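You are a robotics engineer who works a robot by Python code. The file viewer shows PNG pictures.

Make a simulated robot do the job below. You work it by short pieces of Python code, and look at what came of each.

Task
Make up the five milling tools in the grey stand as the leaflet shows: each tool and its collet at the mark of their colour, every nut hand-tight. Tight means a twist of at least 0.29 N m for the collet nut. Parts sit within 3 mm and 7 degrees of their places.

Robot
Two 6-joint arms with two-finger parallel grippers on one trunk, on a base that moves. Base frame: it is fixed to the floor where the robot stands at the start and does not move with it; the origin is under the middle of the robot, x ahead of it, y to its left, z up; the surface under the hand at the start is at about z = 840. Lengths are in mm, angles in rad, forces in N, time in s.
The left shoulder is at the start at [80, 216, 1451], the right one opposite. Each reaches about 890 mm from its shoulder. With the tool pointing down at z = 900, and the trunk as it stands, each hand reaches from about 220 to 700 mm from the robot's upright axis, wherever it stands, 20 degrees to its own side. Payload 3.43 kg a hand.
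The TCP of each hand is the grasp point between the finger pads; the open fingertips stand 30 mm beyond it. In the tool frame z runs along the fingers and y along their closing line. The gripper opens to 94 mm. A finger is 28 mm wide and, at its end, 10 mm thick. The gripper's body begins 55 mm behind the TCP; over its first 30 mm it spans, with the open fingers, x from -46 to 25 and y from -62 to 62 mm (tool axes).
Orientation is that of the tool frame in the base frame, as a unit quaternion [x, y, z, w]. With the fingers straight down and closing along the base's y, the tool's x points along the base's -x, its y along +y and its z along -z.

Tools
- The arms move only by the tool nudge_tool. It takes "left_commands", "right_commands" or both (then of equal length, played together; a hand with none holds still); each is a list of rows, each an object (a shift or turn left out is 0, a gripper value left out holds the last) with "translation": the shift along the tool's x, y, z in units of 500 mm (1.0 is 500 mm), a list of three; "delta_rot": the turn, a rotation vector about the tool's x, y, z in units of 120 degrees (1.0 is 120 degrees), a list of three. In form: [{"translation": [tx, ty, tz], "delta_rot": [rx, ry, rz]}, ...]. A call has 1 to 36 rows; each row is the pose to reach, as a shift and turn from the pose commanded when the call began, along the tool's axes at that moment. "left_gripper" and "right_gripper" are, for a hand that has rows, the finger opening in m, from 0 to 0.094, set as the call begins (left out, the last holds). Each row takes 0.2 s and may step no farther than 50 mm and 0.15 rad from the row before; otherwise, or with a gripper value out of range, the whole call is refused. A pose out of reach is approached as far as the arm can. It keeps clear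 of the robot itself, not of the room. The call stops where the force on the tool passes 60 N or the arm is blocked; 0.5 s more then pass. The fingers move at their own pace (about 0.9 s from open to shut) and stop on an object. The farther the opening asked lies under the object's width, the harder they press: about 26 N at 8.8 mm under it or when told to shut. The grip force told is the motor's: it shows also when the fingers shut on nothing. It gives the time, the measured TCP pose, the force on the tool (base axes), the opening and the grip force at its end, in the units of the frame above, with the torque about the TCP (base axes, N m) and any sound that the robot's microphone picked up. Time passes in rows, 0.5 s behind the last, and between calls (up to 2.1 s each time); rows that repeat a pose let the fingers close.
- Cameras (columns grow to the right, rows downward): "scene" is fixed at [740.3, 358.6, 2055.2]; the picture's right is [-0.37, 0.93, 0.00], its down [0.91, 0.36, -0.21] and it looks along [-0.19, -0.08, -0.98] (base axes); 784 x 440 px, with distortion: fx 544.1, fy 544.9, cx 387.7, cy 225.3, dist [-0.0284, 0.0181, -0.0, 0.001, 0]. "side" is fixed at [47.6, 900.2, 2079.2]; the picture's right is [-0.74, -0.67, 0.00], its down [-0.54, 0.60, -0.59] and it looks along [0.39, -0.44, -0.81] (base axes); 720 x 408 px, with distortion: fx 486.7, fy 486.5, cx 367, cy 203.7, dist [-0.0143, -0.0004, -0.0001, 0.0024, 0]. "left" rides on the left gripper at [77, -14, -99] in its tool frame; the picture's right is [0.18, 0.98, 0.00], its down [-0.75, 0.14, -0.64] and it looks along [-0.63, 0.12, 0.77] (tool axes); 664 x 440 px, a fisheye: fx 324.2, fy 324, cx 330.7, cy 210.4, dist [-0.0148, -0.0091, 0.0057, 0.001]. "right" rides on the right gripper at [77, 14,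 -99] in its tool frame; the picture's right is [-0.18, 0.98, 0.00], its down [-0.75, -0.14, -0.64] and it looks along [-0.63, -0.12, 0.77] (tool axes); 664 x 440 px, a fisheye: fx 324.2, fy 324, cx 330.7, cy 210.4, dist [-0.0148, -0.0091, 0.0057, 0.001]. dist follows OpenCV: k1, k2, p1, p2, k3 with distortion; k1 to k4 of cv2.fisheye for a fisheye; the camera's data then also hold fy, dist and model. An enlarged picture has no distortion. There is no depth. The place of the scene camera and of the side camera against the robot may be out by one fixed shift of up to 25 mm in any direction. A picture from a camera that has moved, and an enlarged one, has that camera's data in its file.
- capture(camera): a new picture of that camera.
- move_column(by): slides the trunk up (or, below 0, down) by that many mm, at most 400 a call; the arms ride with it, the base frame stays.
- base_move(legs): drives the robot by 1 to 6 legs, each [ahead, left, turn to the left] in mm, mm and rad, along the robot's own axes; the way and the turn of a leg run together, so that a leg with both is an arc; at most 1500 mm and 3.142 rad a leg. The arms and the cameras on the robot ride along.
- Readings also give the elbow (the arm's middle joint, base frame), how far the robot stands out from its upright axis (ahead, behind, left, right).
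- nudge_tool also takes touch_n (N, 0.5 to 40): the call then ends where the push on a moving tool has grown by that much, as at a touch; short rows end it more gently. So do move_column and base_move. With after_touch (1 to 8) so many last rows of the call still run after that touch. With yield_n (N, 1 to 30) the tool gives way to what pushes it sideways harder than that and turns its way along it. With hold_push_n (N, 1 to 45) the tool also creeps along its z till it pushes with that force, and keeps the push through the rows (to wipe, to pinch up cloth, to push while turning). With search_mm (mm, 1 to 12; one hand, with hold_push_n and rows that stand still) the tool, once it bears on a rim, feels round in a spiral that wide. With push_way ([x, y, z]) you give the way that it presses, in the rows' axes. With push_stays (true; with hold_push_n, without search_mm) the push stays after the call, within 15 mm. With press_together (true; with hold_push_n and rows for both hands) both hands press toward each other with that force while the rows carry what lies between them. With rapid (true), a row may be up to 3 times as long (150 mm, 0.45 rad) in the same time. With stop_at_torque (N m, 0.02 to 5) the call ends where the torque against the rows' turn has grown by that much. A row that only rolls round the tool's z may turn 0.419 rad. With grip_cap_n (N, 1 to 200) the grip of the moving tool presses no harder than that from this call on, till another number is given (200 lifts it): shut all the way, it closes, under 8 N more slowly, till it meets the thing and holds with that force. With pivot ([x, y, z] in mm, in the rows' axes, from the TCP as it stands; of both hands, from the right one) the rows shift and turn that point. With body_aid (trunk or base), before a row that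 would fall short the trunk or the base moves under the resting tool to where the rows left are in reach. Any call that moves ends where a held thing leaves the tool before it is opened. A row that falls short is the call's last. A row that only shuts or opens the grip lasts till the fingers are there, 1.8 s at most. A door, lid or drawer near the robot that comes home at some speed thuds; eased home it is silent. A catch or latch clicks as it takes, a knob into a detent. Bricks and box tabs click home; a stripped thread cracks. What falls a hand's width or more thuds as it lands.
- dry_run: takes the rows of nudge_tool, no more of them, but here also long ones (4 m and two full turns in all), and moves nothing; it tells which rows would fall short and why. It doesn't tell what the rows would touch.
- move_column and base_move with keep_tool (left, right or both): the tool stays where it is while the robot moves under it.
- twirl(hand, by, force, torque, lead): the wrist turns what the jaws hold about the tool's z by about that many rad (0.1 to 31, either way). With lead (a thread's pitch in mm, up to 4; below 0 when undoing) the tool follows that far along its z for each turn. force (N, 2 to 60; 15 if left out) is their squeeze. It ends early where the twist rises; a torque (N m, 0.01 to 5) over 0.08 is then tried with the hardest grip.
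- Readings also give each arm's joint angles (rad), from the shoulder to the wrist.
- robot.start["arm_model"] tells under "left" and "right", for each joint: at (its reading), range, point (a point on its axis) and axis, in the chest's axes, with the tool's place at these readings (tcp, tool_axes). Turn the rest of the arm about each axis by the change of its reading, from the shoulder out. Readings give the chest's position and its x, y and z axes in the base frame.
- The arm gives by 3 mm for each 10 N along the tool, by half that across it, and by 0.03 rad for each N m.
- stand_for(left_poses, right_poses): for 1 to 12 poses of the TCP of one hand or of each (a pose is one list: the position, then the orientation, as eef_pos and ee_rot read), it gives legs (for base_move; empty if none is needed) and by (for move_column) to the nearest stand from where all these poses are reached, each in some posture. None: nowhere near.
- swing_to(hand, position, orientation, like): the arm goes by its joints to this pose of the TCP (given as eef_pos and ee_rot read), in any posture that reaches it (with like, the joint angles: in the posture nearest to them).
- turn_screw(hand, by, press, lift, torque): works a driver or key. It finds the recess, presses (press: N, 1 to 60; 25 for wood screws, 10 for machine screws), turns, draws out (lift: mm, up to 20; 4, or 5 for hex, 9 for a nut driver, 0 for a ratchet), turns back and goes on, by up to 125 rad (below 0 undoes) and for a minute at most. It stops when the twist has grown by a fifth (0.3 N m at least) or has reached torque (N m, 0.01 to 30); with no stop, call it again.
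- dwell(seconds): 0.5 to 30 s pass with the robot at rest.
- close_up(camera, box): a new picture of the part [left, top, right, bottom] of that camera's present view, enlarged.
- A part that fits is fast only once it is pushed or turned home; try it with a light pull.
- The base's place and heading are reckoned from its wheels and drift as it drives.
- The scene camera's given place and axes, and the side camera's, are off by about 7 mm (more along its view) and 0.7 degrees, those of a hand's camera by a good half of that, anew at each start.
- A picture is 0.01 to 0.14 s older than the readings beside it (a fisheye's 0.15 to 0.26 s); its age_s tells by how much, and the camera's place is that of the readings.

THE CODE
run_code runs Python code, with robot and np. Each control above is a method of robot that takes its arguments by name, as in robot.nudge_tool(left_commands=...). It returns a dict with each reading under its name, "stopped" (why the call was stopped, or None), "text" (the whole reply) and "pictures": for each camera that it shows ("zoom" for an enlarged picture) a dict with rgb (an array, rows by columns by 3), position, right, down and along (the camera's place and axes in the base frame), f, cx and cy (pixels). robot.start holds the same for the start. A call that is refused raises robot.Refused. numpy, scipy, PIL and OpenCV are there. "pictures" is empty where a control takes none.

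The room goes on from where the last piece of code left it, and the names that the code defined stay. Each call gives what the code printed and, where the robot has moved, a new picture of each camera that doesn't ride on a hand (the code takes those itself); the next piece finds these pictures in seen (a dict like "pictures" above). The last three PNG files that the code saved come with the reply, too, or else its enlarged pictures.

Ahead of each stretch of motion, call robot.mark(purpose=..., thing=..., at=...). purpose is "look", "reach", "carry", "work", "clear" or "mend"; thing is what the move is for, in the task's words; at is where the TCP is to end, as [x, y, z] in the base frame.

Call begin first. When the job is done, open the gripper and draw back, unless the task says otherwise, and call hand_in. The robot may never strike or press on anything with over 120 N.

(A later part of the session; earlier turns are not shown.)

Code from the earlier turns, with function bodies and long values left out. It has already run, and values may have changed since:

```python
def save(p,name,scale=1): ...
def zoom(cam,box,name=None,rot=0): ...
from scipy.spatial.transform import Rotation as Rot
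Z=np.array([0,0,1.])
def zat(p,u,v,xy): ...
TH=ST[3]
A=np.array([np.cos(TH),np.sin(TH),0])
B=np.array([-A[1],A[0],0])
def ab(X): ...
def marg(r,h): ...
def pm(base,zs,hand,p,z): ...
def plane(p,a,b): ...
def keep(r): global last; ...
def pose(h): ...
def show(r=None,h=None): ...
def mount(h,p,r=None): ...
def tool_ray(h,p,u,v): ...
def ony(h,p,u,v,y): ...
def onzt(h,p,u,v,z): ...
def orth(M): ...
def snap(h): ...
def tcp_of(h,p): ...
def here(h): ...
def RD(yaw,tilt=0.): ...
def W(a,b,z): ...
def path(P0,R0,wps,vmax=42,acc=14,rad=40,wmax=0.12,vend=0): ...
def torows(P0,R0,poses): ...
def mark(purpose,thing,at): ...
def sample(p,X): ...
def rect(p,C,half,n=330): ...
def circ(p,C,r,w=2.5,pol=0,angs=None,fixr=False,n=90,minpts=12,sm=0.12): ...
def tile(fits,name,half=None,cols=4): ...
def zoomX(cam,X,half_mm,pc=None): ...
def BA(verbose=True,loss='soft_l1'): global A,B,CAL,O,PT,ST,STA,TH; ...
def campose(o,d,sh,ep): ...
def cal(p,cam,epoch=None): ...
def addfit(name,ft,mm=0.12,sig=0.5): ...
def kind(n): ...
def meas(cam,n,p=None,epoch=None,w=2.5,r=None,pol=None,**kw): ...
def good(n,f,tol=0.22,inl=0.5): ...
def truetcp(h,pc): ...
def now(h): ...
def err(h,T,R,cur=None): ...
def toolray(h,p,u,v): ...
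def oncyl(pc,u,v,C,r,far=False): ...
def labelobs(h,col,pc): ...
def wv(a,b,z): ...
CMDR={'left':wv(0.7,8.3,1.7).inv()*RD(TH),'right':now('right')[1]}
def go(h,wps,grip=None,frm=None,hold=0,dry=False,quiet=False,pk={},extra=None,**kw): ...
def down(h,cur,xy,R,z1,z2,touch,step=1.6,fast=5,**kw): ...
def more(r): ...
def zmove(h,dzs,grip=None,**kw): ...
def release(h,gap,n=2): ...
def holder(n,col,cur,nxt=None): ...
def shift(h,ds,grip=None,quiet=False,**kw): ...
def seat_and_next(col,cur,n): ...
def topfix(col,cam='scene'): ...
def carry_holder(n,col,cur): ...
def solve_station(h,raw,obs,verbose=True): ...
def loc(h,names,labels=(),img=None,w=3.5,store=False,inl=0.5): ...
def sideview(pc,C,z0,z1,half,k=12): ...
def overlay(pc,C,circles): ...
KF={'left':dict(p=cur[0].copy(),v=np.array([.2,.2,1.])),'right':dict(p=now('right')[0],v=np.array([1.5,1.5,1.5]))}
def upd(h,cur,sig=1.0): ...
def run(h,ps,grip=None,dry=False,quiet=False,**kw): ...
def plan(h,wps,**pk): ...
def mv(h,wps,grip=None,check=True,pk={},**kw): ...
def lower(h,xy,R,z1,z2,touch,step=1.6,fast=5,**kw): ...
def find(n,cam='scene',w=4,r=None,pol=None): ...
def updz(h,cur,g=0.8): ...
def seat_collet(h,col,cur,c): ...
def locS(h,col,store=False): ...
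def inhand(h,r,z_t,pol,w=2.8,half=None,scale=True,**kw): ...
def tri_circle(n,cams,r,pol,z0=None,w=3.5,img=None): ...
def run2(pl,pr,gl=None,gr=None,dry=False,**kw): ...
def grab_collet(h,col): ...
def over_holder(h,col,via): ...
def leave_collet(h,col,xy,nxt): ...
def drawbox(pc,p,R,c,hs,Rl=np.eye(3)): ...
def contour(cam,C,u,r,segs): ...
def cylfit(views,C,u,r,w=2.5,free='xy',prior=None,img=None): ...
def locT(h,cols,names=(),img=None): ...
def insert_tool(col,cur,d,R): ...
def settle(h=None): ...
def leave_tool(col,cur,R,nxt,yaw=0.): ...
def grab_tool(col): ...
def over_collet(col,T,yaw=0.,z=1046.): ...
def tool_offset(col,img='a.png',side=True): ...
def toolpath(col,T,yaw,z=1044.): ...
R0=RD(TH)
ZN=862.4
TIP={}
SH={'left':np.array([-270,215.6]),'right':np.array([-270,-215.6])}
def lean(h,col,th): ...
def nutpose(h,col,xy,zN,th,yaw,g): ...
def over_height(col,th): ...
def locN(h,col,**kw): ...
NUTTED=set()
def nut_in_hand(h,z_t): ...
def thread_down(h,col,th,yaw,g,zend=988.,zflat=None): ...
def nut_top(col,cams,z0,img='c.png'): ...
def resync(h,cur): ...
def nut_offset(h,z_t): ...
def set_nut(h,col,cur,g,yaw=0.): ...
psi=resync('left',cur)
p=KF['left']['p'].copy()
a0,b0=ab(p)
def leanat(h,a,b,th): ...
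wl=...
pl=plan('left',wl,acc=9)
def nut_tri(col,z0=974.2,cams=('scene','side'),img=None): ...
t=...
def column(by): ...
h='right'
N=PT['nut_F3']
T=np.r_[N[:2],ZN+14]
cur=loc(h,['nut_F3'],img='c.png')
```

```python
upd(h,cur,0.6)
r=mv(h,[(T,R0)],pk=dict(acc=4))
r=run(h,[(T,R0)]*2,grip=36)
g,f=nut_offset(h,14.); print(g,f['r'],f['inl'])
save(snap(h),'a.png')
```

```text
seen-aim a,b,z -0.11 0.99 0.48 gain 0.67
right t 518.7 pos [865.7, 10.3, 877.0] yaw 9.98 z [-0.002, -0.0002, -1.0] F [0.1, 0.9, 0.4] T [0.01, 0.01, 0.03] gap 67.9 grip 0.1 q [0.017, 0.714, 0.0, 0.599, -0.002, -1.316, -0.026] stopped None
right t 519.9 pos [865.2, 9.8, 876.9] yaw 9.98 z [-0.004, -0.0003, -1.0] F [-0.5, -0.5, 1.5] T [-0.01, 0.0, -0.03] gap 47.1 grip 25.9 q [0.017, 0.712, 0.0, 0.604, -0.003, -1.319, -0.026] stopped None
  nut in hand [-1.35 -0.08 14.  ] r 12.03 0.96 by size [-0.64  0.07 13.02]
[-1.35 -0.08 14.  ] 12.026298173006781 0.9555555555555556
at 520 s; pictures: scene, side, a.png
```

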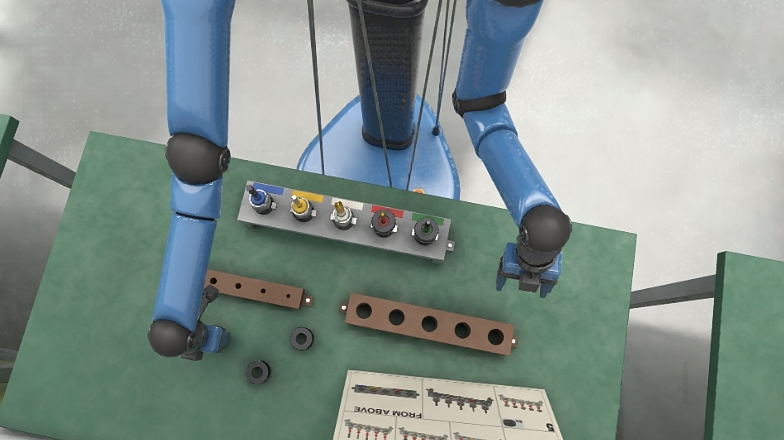

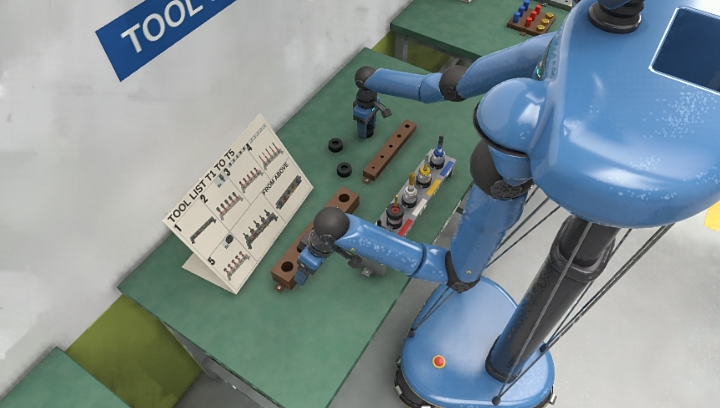

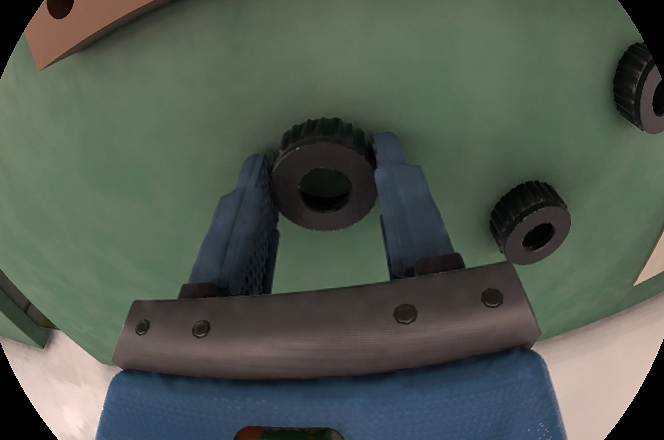

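```python
col='blue'; g=np.array([-0.9,0,13.5])
mark('carry','nut for the blue holder',np.r_[PT['top_blue'][:2],995])
column(55)
def carry_plan(h,col,th,g):
    P,R=nutpose(h,col,TIP[col],over_height(col,th),th,0,g); p0=KF[h]['p']; a1,b1=ab(P); a0,b0=ab(p0)
    f=(70)/(a0-a1)
    mid=W(a1+70,b1+(b0-b1)*f,P[2]+2)
    return plan(h,[(mid,R,40),(P,R)],acc=7),(P,R)
for th in np.radians([9,10,11,12,13]):
    ps,(P,R)=carry_plan(h,col,th,g); t=run(h,ps,dry=True); print(round(np.degrees(th)),P.round(1),t[:150])
for q,Rq in ps: print(ab(q).round(0),round(q[2]))
```

```text
column 55 stopped None chest [194.8, 128.1, 1502.3] left [542.3, 564.6, 1075.5] right [864.5, 9.2, 931.1] elbow r [567.0, -32.6, 1254.1]
9 [ 561.4   10.4 1082.7] every row is in reach
10 [ 561.2   10.3 1083. ] every row is in reach
11 [ 561.    10.2 1083.3] every row is in reach
12 [ 560.8   10.1 1083.6] every row is in reach
13 [ 560.6   10.1 1083.9] every row is in reach
[ 292. -230.] 934
[ 284. -229.] 940
[ 270. -226.] 949
[ 251. -223.] 961
[ 227. -219.] 978
[ 198. -213.] 997
[ 168. -208.] 1018
[ 137. -202.] 1038
[ 106. -197.] 1059
[  77. -191.] 1076
[  49. -187.] 1083
[  26. -182.] 1085
[  10. -179.] 1084
[  -0. -178.] 1084
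[  -4. -177.] 1084
at 521 s; pictures: scene, side
```

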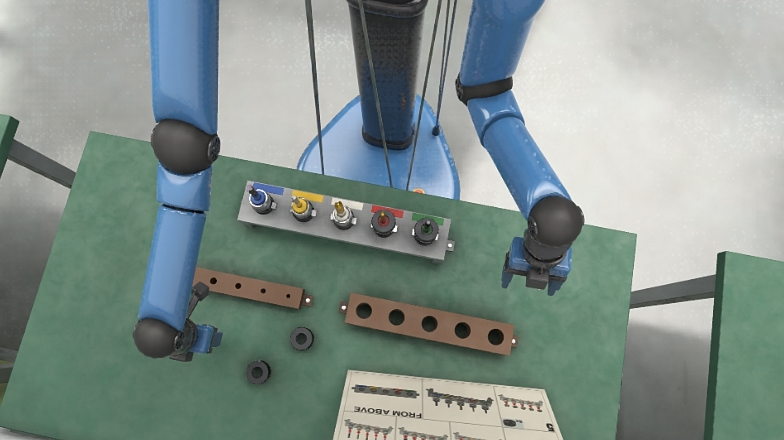

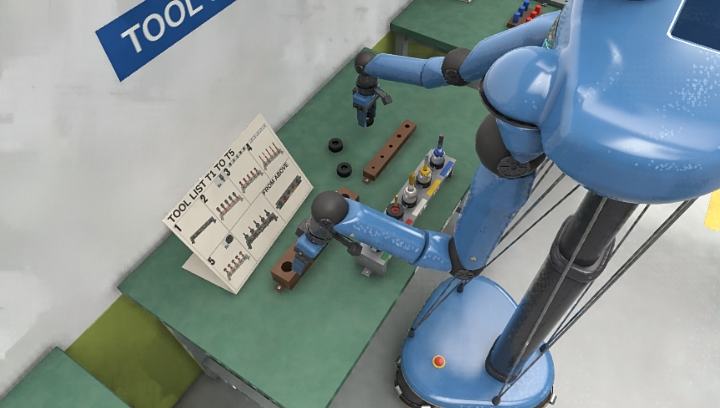

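```python
th=np.radians(11.5)
ps,(P,R)=carry_plan(h,col,th,g); t=run(h,ps,dry=True); assert t.startswith('every row')
r=run(h,ps); print(r['right_elbow'])
settle(); cur=locN(h,col); err(h,P,R,cur)
g2,f=nut_offset(h,13.5)
zoom(h,[200,40,460,300],'a.png'); save(zoomX('side',TIP[col],60),'b.png')
```

```text
right t 524.5 pos [559.9, 13.0, 1085.2] yaw 10.2 z [0.1825, 0.062, -0.9813] F [-0.2, 0.3, -0.7] T [0.01, -0.02, -0.02] gap 47.1 grip 26.5 q [-0.157, -0.271, 0.0, 2.417, -0.002, -1.951, 0.145] stopped None
[250.8, -90.4, 1148.5]
  loc [ 0.29 -0.02 -0.21] [-0.14 -0.11  0.14] ['top_blue', 'top_yellow'] worst 0.1
  off a,b,z -0.26 1.21 0.66  rot(mrad) about a,b,z -1.5 5.5 -1.4
  nut in hand [-1.24  0.02 13.5 ] r 11.85 0.73 by size [-1.74 -0.09 14.18]
at 525 s; pictures: scene, side, a.png, b.png
```

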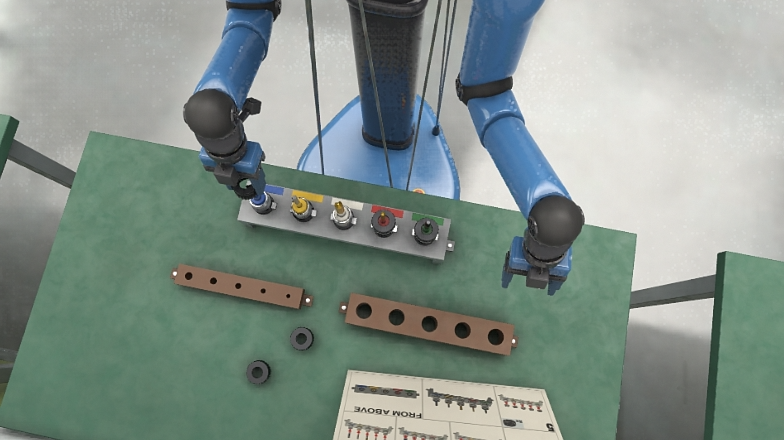

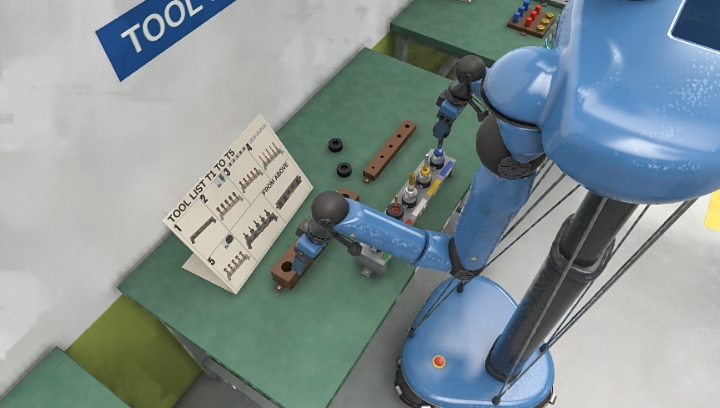

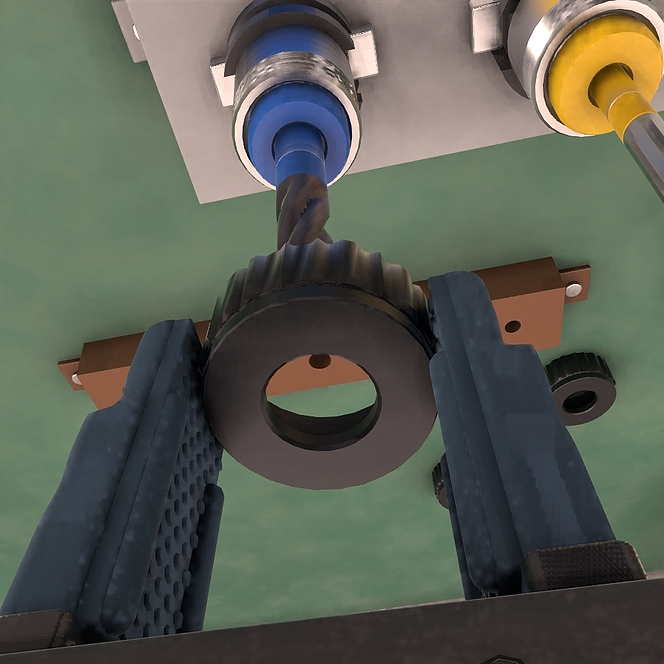

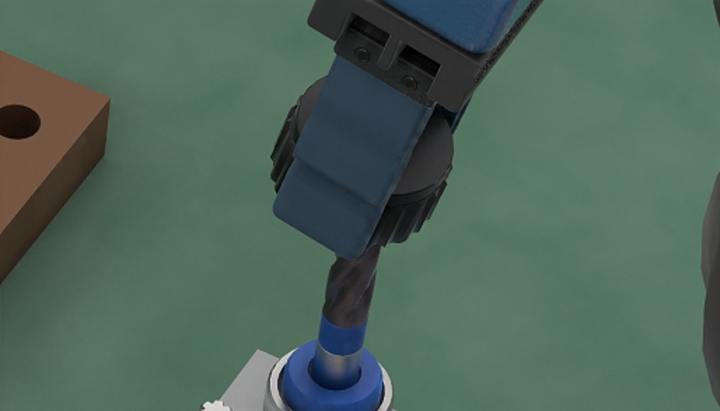

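```python
upd(h,cur,0.6); g=np.array([-1.2,0,13.7])
cur,(P,R)=thread_down(h,col,th,0,g)
g2,f=nut_offset(h,13.7)
zoom(h,[200,40,460,300],'a.png'); save(zoomX('side',PT['ctop_'+col],50),'b.png')
```

```text
seen-aim a,b,z -0.26 1.21 0.66 gain 0.72
right t 527.9 pos [564.3, 12.8, 1003.7] yaw 9.98 z [-0.0016, -0.0042, -1.0] F [1.1, -0.2, -1.6] T [0.0, -0.02, 0.02] gap 47.1 grip 25.5 q [-0.157, -0.223, 0.0, 2.117, -0.003, -1.895, 0.145] stopped None
  loc [ 0.16  0.04 -1.52] [-0.22  0.11  0.76] ['lab_blue', 'lab_yellow', 'top_yellow'] worst 0.16
  off a,b,z 0.24 0.96 -0.25  rot(mrad) about a,b,z -3.5 1.1 -0.4
  seen-aim a,b,z 0.24 0.96 -0.25 gain 0.60
  nut in hand [-1.34 -0.09 13.7 ] r 11.93 0.67 by size [-1.28 -0.07 13.62]
at 528 s; pictures: scene, side, a.png, b.png
```

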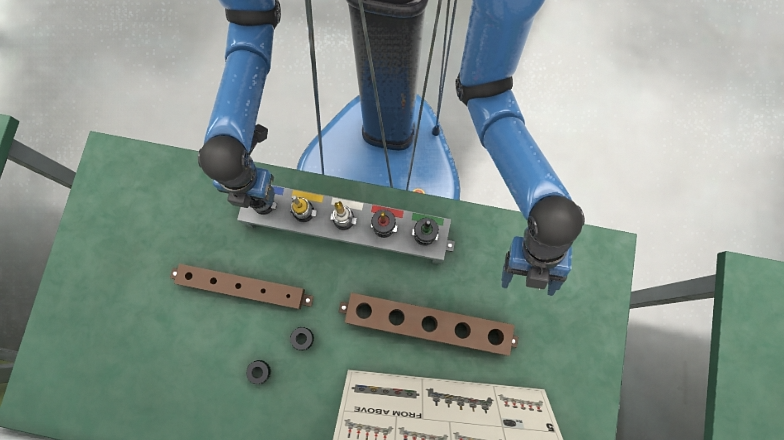

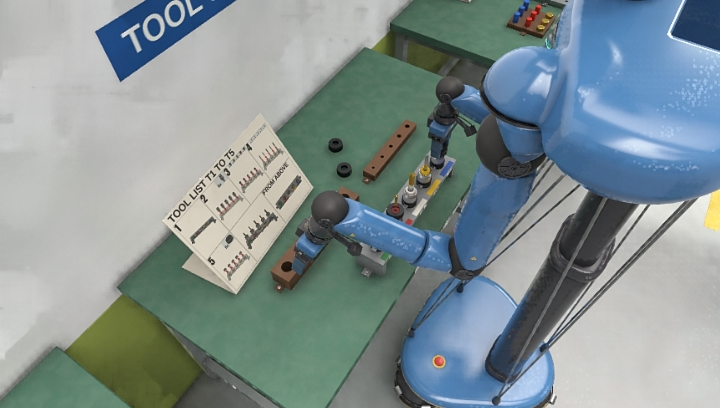

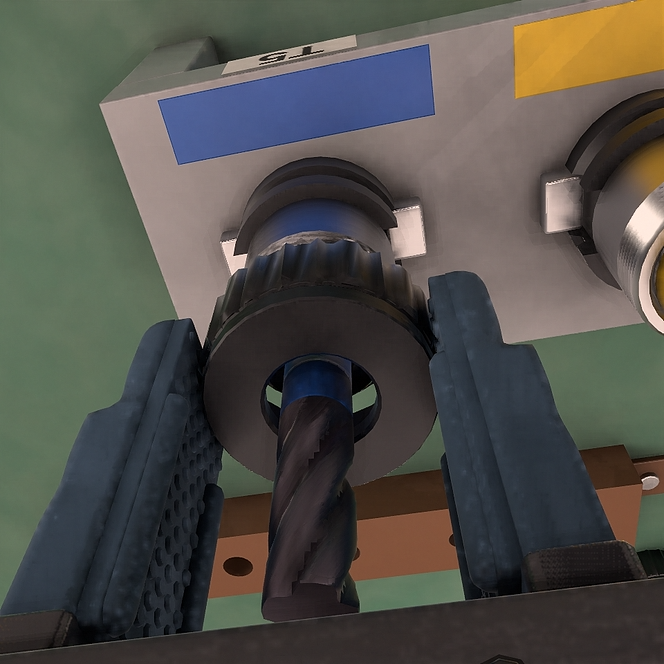

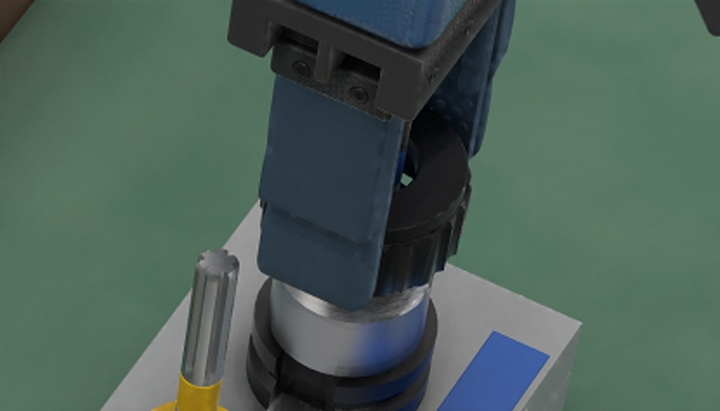

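```python
g=np.array([-1.3,0,13.7])
cur,xy=set_nut(h,col,cur,g)
```

```text
right t 530.5 pos [564.2, 11.4, 994.1] yaw 9.98 z [-0.002, -0.0002, -1.0] F [-2.5, 2.1, -2.6] T [0.11, 0.06, 0.02] gap 47.1 grip 26.0 q [-0.148, -0.227, 0.0, 2.096, 0.0, -1.871, 0.138] stopped stopped in row 8 (right hand): the force on the tool changed by as much as was asked; the commanded pose now lies on the row's line, as far along as the tool got
  loc [ 1.46 -0.54 -0.96] [-0.   -0.21 -0.48] ['lab_blue', 'top_yellow'] worst 0.19
  off a,b,z 0.09 -0.14 -0.90  rot(mrad) about a,b,z -1.3 2.0 0.4
  seen-aim a,b,z 0.09 -0.14 -0.20 gain 0.41
nut top 980.2032000597437
at 531 s; pictures: scene, side, a.png, b.png
```

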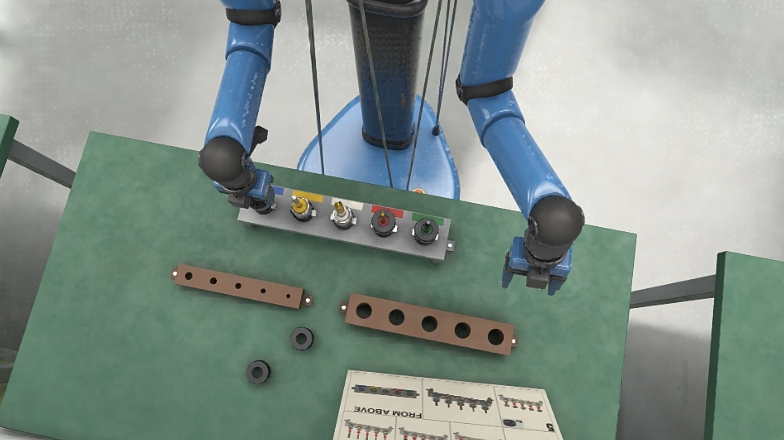

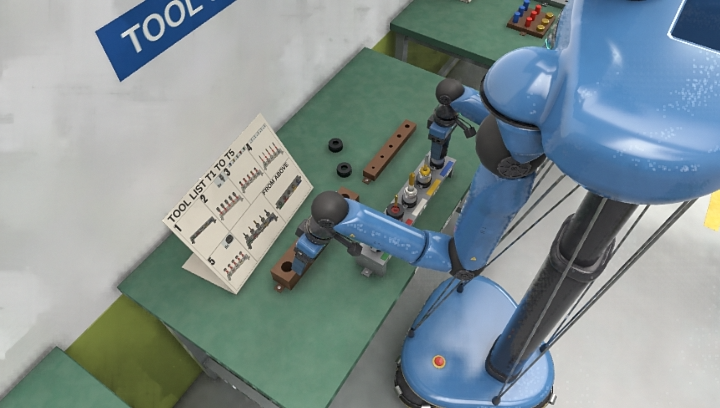

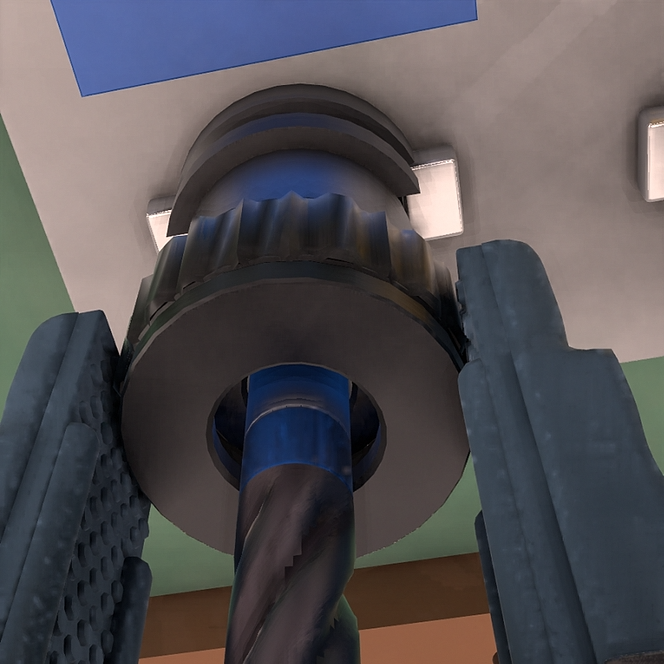

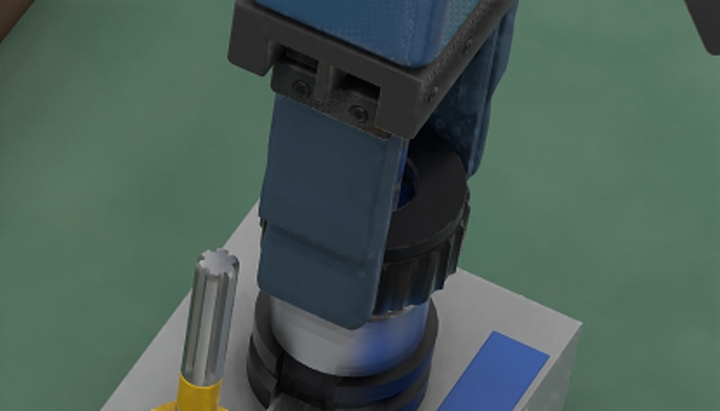

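```python
def screw(h,col,g,by=31):
    mark('work',f'nut on the {col} holder',np.r_[PT['top_'+col][:2],974.2+g[2]])
    p=KF[h]['p'].copy(); s=R0.apply([g[0],g[1],0])*0.5
    r=run(h,[(p-dz*Z+s*dz/2,R0) for dz in (1,2)])
    r=keep(robot.twirl(hand=h,by=by,force=15,torque=0.45,lead=1.5)); show(r,h); more(r); return r
r=screw(h,col,g)
print(nut_top(col,['side'],977))
```

```text
right t 531.1 pos [564.2, 11.6, 994.0] yaw 9.98 z [-0.0018, -0.0022, -1.0] F [-2.8, 2.1, 2.6] T [0.01, 0.03, -0.02] gap 47.1 grip 26.1 q [-0.148, -0.227, 0.0, 2.096, -0.002, -1.871, 0.138] stopped None
right t 595.2 pos [564.9, 12.0, 990.4] yaw -130.46 z [-0.0017, 0.0036, -1.0] F [-0.4, -0.2, 0.0] T [0.0, 0.01, 0.01] gap 70.9 grip 0.0 q [-0.145, -0.229, 0.0, 2.084, 0.007, -1.855, 2.587] stopped None
  >> ['fingers rolled: 18.151', 'strokes: 7']
  side: nut top z 974.45 across 1.42 r 11.81 inl 0.35
  side: nut top z 976.27 across 1.55 r 24.78 inl 0.28
None
at 595 s; pictures: scene, side, c.png
```

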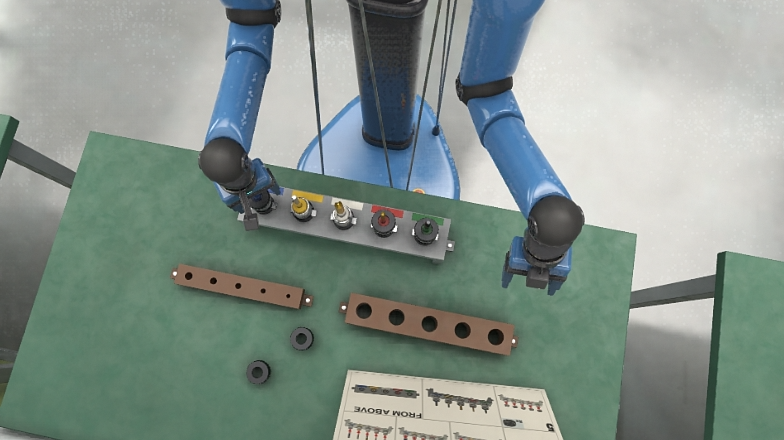

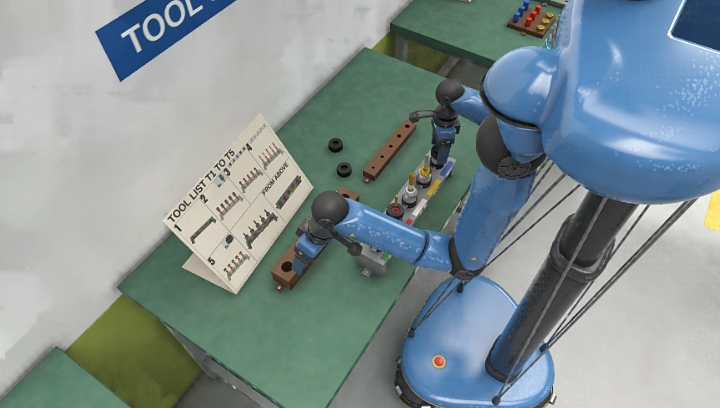

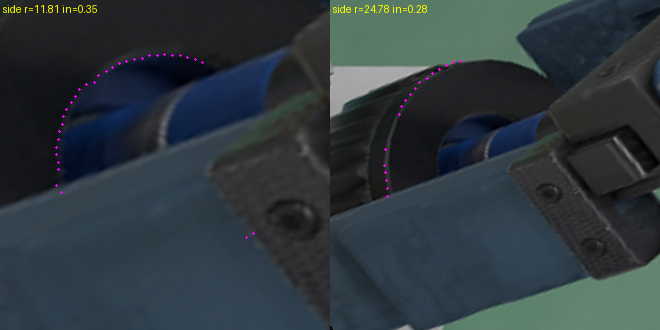

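```python
r=keep(robot.twirl(hand=h,by=15,force=15,torque=0.45,lead=1.5)); show(r,h); more(r)
print(nut_top(col,['side','scene','right'],974.2))
save(snap(h),'a.png')
```

```text
right t 642.6 pos [565.2, 12.7, 989.1] yaw -34.08 z [-0.0021, 0.0069, -1.0] F [-0.9, -0.2, -0.2] T [0.01, -0.01, 0.02] gap 71.7 grip 0.0 q [-0.147, -0.227, 0.0, 2.077, 0.007, -1.852, 0.906] stopped the twist at the wrist rose to the torque asked for
  >> ['fingers rolled: 7.679', 'strokes: 5', 'stopped: the twist at the wrist rose to the torque asked for']
  side: nut top z 973.57 across 0.50 r 11.88 inl 0.72
  side: nut top z 973.73 across 0.55 r 23.28 inl 0.56
  scene: nut top z 983.77 across 1.92 r 12.37 inl 0.29
  scene: nut top z 975.04 across -1.31 r 23.42 inl 0.32
  right: nut top z 974.86 across -0.82 r 12.14 inl 0.80
  right: nut top z 970.37 across -0.80 r 22.88 inl 0.62
973.5664168404021
at 643 s; pictures: scene, side, c.png, a.png
```

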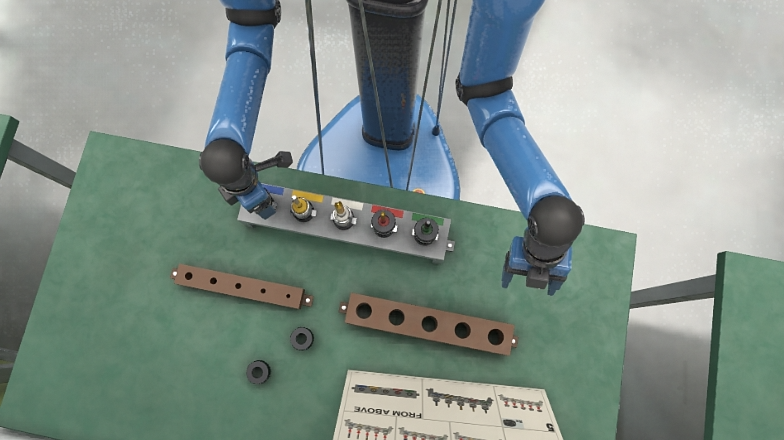

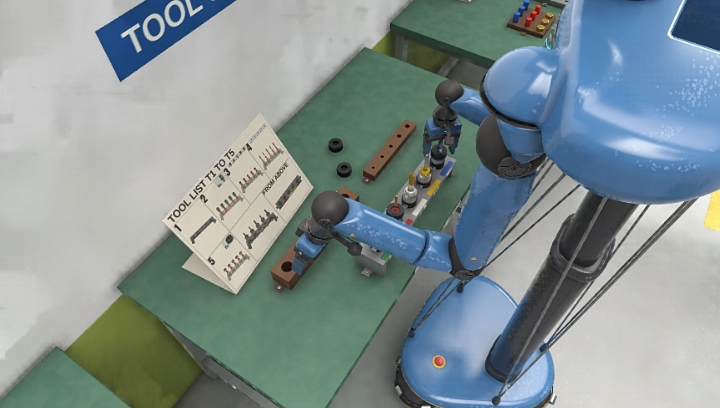

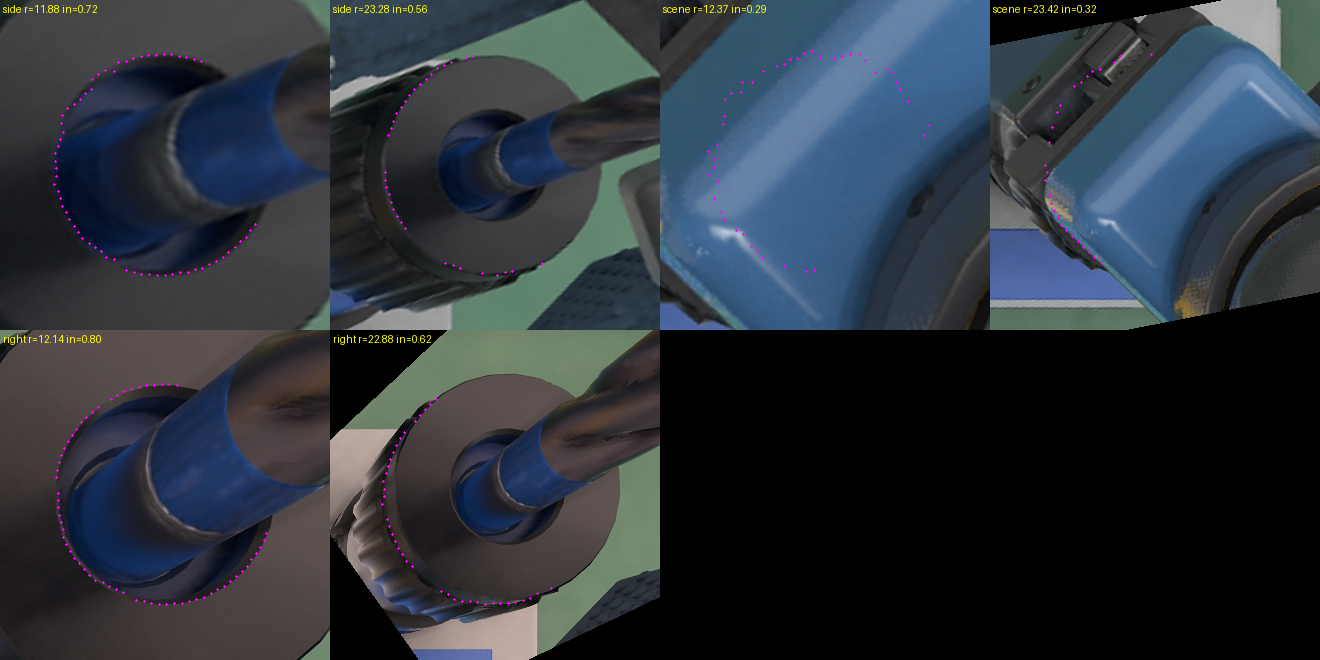

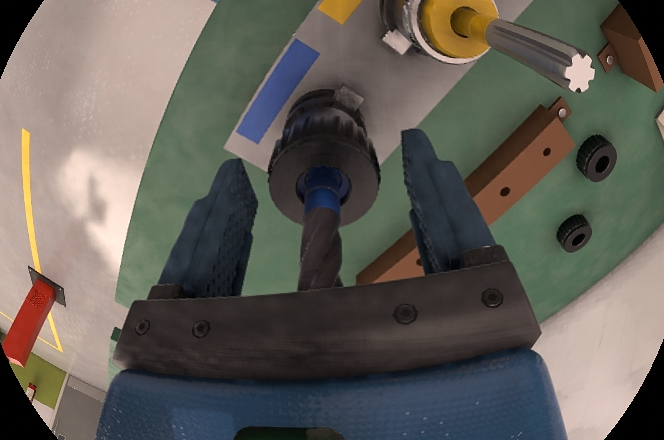

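```python
NUTTED.add('blue')
cur=now(h); psi=resync(h,cur); print(np.degrees(psi),ab(cur[0]),cur[0][2])
find('nut_F2')
N=PT['nut_F2']; p=KF[h]['p'].copy(); a0,b0=ab(p); aN,bN=ab(N)
wps=[(p+27*Z,RD(TH+psi*0.85),10),(W(a0+80,b0+4,1025),RD(TH+psi*0.3),30),(np.r_[N[:2],1066],R0)]
ps=plan(h,wps,acc=9)
for q,R in ps:
    Rm=R.as_matrix(); print(ab(q).round(0),round(q[2]),round(np.degrees(np.arctan2(-Rm[0,1],Rm[1,1])-TH)))
print(run(h,ps,dry=True))
```

```text
-44.00238788017997 [   1.05 -175.83] 989.3572437166338
   nut_F2 scene moved by [0.15 0.14] (np.float64(11.93), 1.0) ok
[   1. -176.] 993 -43
[   1. -176.] 1001 -41
[   1. -176.] 1013 -38
[  14. -175.] 1018 -34
[  33. -174.] 1020 -28
[  51. -173.] 1022 -22
[  70. -172.] 1024 -17
[ 100. -168.] 1028 -12
[ 136. -161.] 1033 -10
[ 173. -153.] 1039 -9
[ 210. -145.] 1045 -7
[ 246. -138.] 1050 -5
[ 283. -130.] 1056 -3
[ 311. -125.] 1060 -2
[ 331. -120.] 1063 -1
[ 344. -118.] 1065 0
[ 349. -117.] 1066 0
every row is in reach
at 643 s; pictures: scene, side, 1394_zoom.png
```

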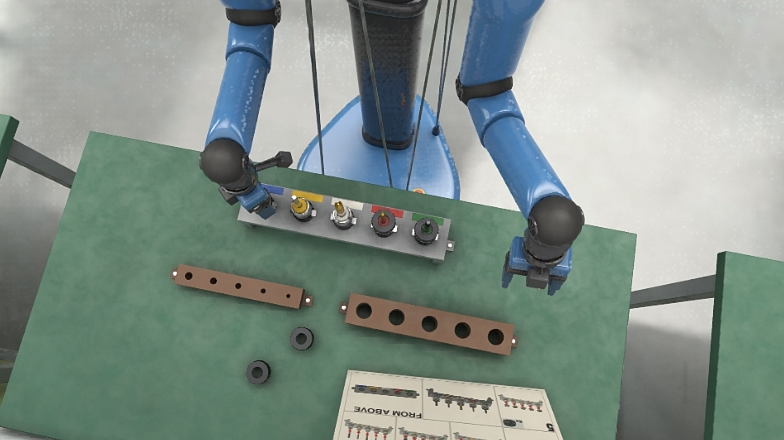

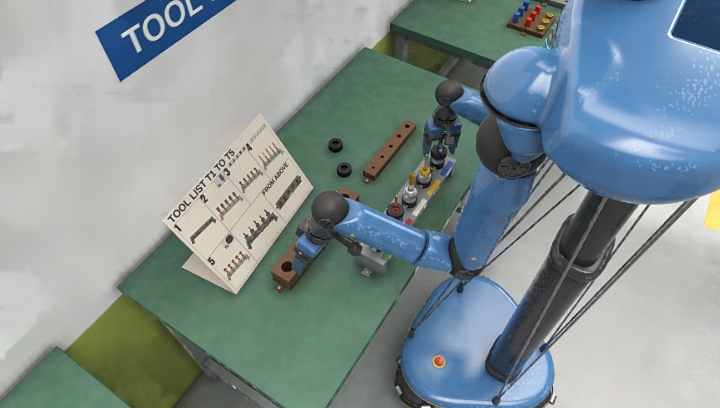

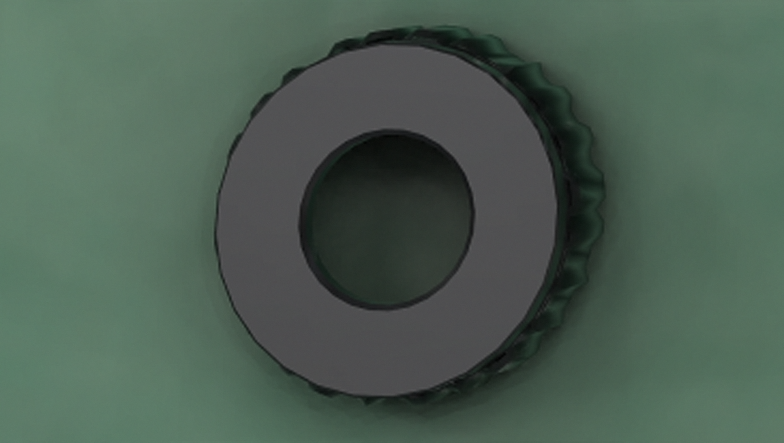

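```python
T=np.r_[N[:2],ZN+14]
mark('reach','nut for the yellow holder',T)
r=run(h,ps); e=np.array(r['right_elbow']); print('elbow',ab(e),e[2]); e=np.array(r['left_elbow']); print('left elbow',ab(e),e[2])
nut_tri('blue',img='c.png')
```

```text
right t 646.6 pos [897.8, 129.0, 1063.8] yaw 9.76 z [-0.0028, 0.0098, -0.9999] F [-0.1, -0.5, -0.4] T [0.04, 0.0, -0.03] gap 71.7 grip 0.1 q [-0.161, 0.885, 0.0, 0.7, 0.01, -1.585, 0.154] stopped None
elbow [  33.19 -165.05] 1302.9
left elbow [-248.15  225.29] 1140.0
  blue nut top a,b [-0.51  0.22] z 973.85 miss 0.11
at 647 s; pictures: scene, side, c.png
```

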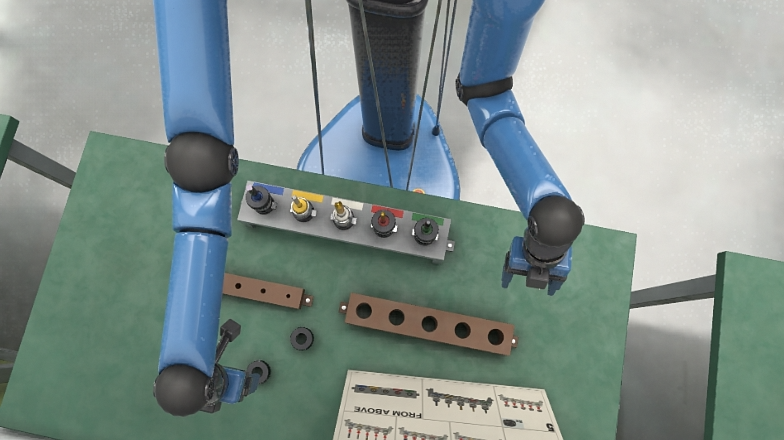

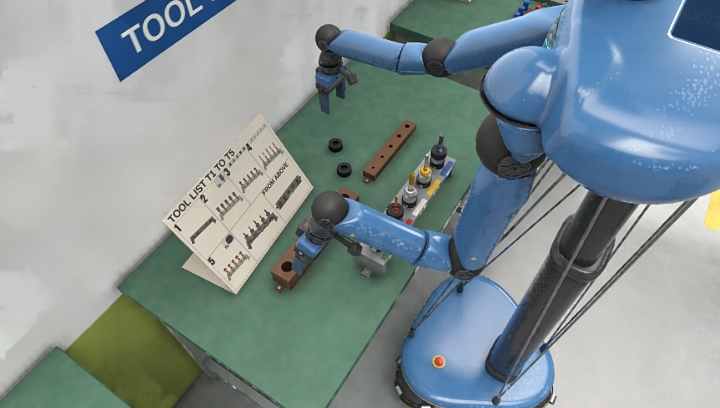

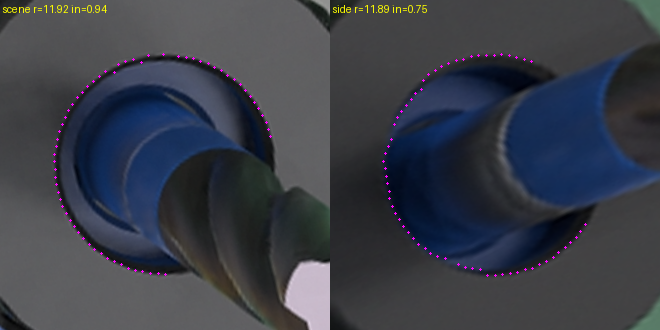

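```python
r=column(-158)
CMDR[h]=Rot.from_quat(r['right_ee_rot'])
settle(); KF[h]['v'][:]=9; cur=loc(h,['nut_F2'],img='c.png',w=6); err(h,np.r_[N[:2],908],R0,cur)
save(snap(h),'a.png')
```

```text
column -158 stopped None chest [193.7, 128.6, 1345.2] left [543.0, 564.2, 917.7] right [897.1, 129.8, 906.8] elbow r [596.4, 26.8, 1147.6]
  loc [ 0.9  -0.35 -0.46] [-0.12 -0.19 -0.07] ['nut_F2'] worst 0.05
  off a,b,z -0.62 -1.83 -2.08  rot(mrad) about a,b,z 9.3 2.5 -1.9
at 650 s; pictures: scene, side, c.png, a.png
```

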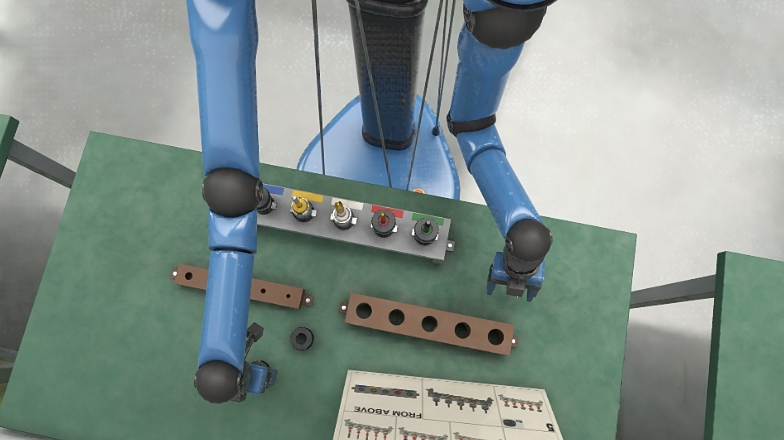

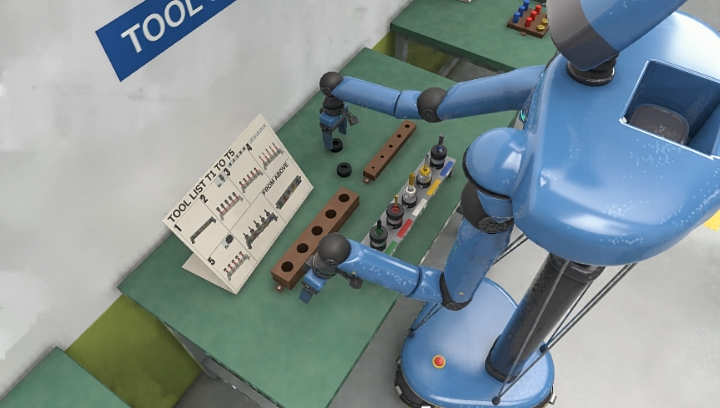

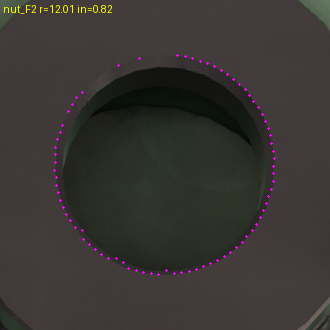

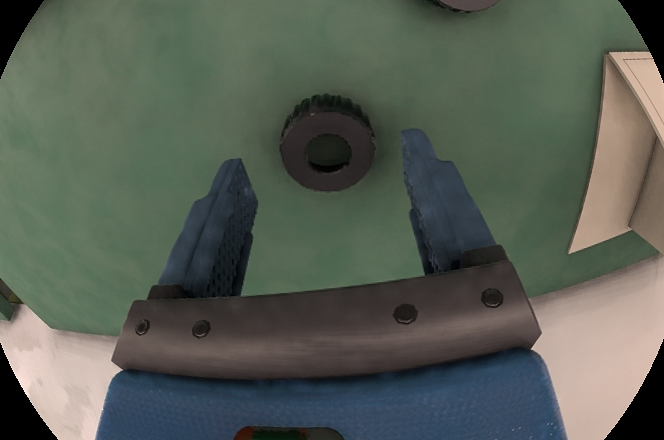

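```python
upd(h,cur,0.5); T2=T+0.8*A
r=mv(h,[(T2,R0)],pk=dict(acc=4))
r=run(h,[(T2,R0)]*2,grip=36)
g,f=nut_offset(h,14.); print(g,f['r'],f['inl'])
save(snap(h),'a.png')
```

```text
seen-aim a,b,z -0.62 -1.83 -2.08 gain 0.97
right t 651.1 pos [897.4, 131.6, 876.8] yaw 10.33 z [-0.004, -0.0004, -1.0] F [-0.4, 0.7, -1.1] T [0.01, -0.03, -0.04] gap 71.7 grip 0.0 q [-0.168, 0.93, 0.0, 0.515, 0.0, -1.449, 0.152] stopped None
right t 652.1 pos [897.8, 131.8, 876.7] yaw 10.33 z [-0.004, -0.0004, -1.0] F [-0.2, -0.5, -0.3] T [0.01, -0.01, -0.02] gap 46.6 grip 25.6 q [-0.168, 0.934, 0.0, 0.508, 0.0, -1.443, 0.152] stopped None
  nut in hand [-0.27 -0.06 14.  ] r 11.89 0.77 by size [-0.47 -0.1  14.28]
[-0.27 -0.06 14.  ] 11.890034312648076 0.7666666666666667
at 652 s; pictures: scene, side, a.png
```

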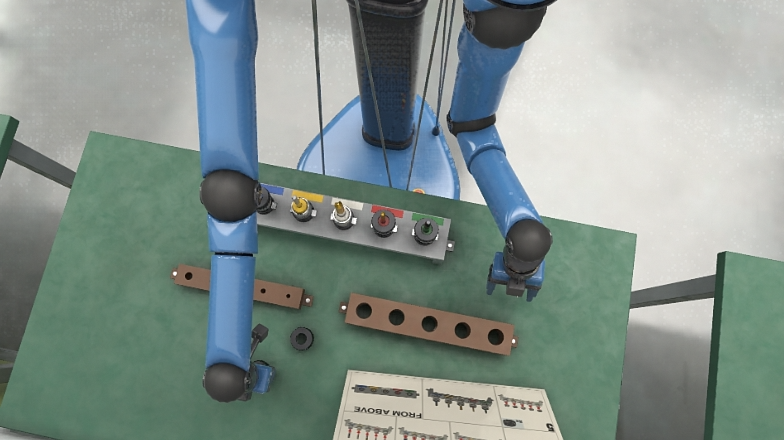

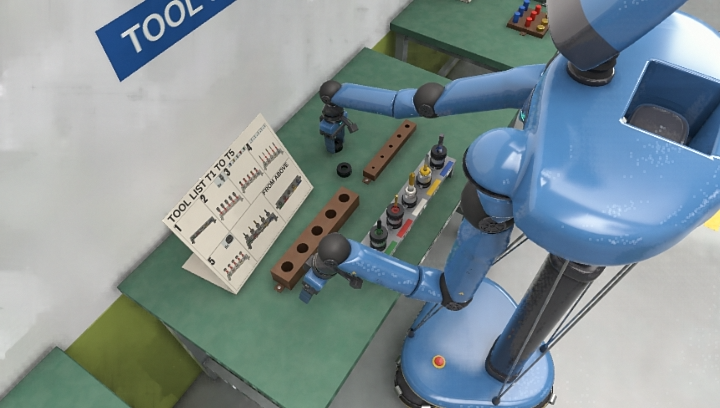

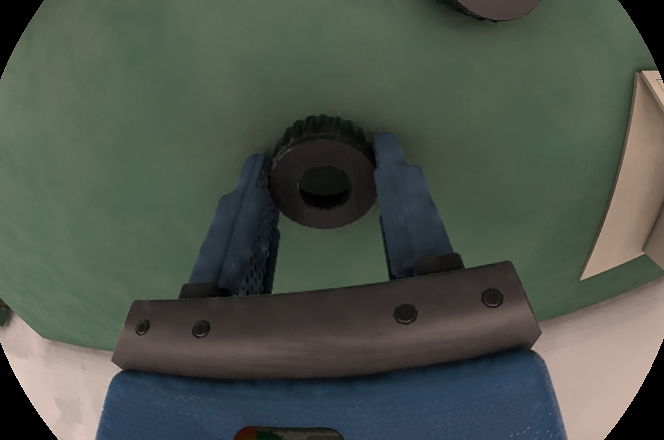

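```python
col='yellow'; g=np.array([-0.3,0,14.1])
mark('carry','nut for the yellow holder',np.r_[PT['top_yellow'][:2],995])
r=column(158)
th=np.radians(10.5)
ps,(P,R)=carry_plan(h,col,th,g); t=run(h,ps,dry=True); print(t)
for q,Rq in ps: print(ab(q).round(0),round(q[2]))
assert t.startswith('every row')
r=run(h,ps); print(r['right_elbow'])
settle(); cur=locN(h,col); err(h,P,R,cur)
g2,f=nut_offset(h,14.1)
zoom(h,[200,40,460,300],'a.png'); save(zoomX('side',TIP[col],60),'b.png')
```

```text
column 158 stopped None chest [196.0, 127.1, 1503.6] left [543.6, 564.7, 1074.1] right [898.8, 131.3, 1034.7] elbow r [604.7, 29.8, 1316.5]
every row is in reach
[ 345. -117.] 1035
[ 335. -116.] 1037
[ 318. -114.] 1040
[ 295. -113.] 1043
[ 265. -110.] 1048
[ 230. -107.] 1054
[ 192. -104.] 1060
[ 155. -101.] 1066
[117. -98.] 1072
[ 82. -96.] 1077
[ 52. -93.] 1079
[ 29. -91.] 1079
[ 12. -90.] 1079
[  2. -89.] 1079
[ -2. -89.] 1078
right t 658.0 pos [548.5, 96.8, 1079.8] yaw 10.59 z [0.1471, 0.0992, -0.9841] F [0.5, 0.5, -0.7] T [0.0, 0.04, 0.0] gap 46.6 grip 26.1 q [-0.452, -0.187, 0.0, 2.33, -0.003, -1.965, 0.435] stopped None
[281.2, -89.3, 1139.7]
  loc [ 1.16  0.09 -2.33] [ 0.54 -0.24 -0.  ] ['lab_blue', 'top_white', 'top_yellow'] worst 0.15
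  off a,b,z 0.73 -1.06 -0.66  rot(mrad) about a,b,z -6.0 3.4 4.5
  nut in hand [-0.47 -0.04 14.1 ] r 11.83 0.67 by size [-1.09 -0.18 14.97]
at 658 s; pictures: scene, side, a.png, b.png
```

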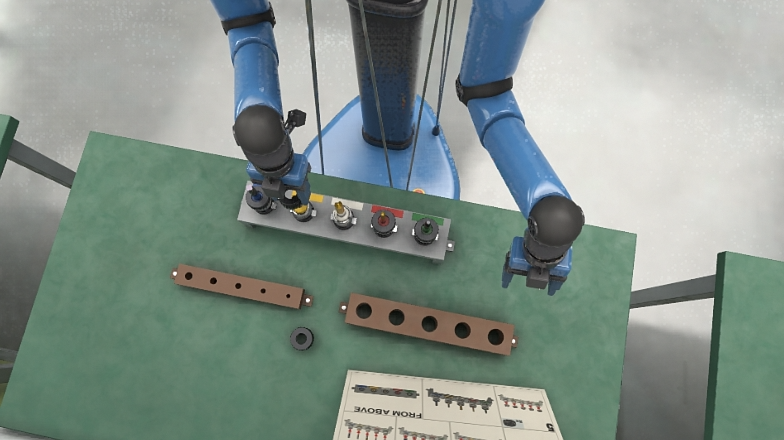

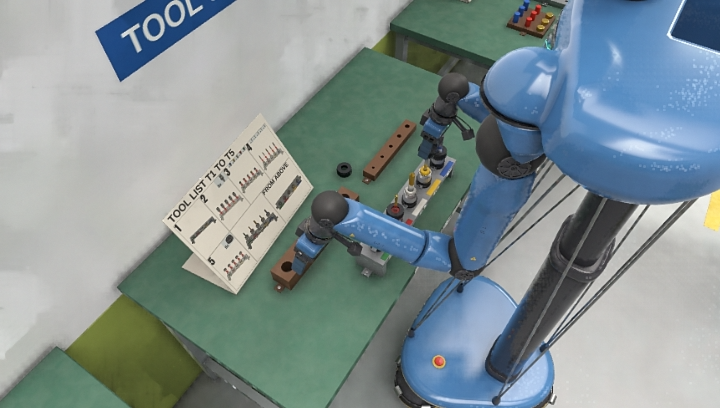

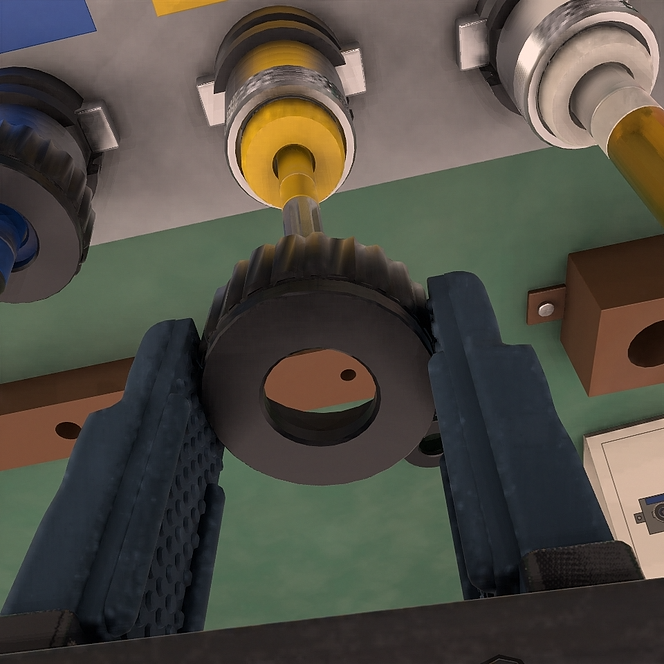

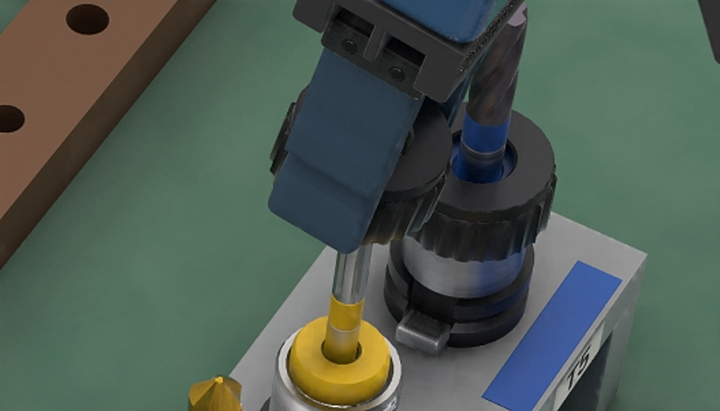

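```python
upd(h,cur,0.6); g=np.array([-0.5,0,14.2])
cur,(P,R)=thread_down(h,col,th,0,g)
g2,f=nut_offset(h,14.2)
zoom(h,[200,40,460,300],'a.png'); save(zoomX('side',PT['ctop_'+col],50),'b.png')
```

```text
seen-aim a,b,z 0.73 -1.06 -0.66 gain 0.73
right t 661.1 pos [548.0, 100.2, 1003.8] yaw 10.21 z [0.0062, -0.0015, -1.0] F [-0.1, -0.3, -1.5] T [0.01, -0.01, -0.01] gap 46.6 grip 25.8 q [-0.457, -0.154, 0.0, 2.059, -0.005, -1.902, 0.442] stopped None
  loc [ 1.89  0.34 -1.1 ] [ 1.11 -0.29 -0.37] ['lab_blue', 'lab_white', 'top_white'] worst 0.45
  off a,b,z -0.17 0.12 -0.42  rot(mrad) about a,b,z -5.2 1.2 3.9
  seen-aim a,b,z -0.17 0.12 -0.42 gain 0.60
  nut in hand [-0.43 -0.1  14.2 ] r 11.96 0.64 by size [-0.18 -0.05 13.85]
at 662 s; pictures: scene, side, a.png, b.png
```

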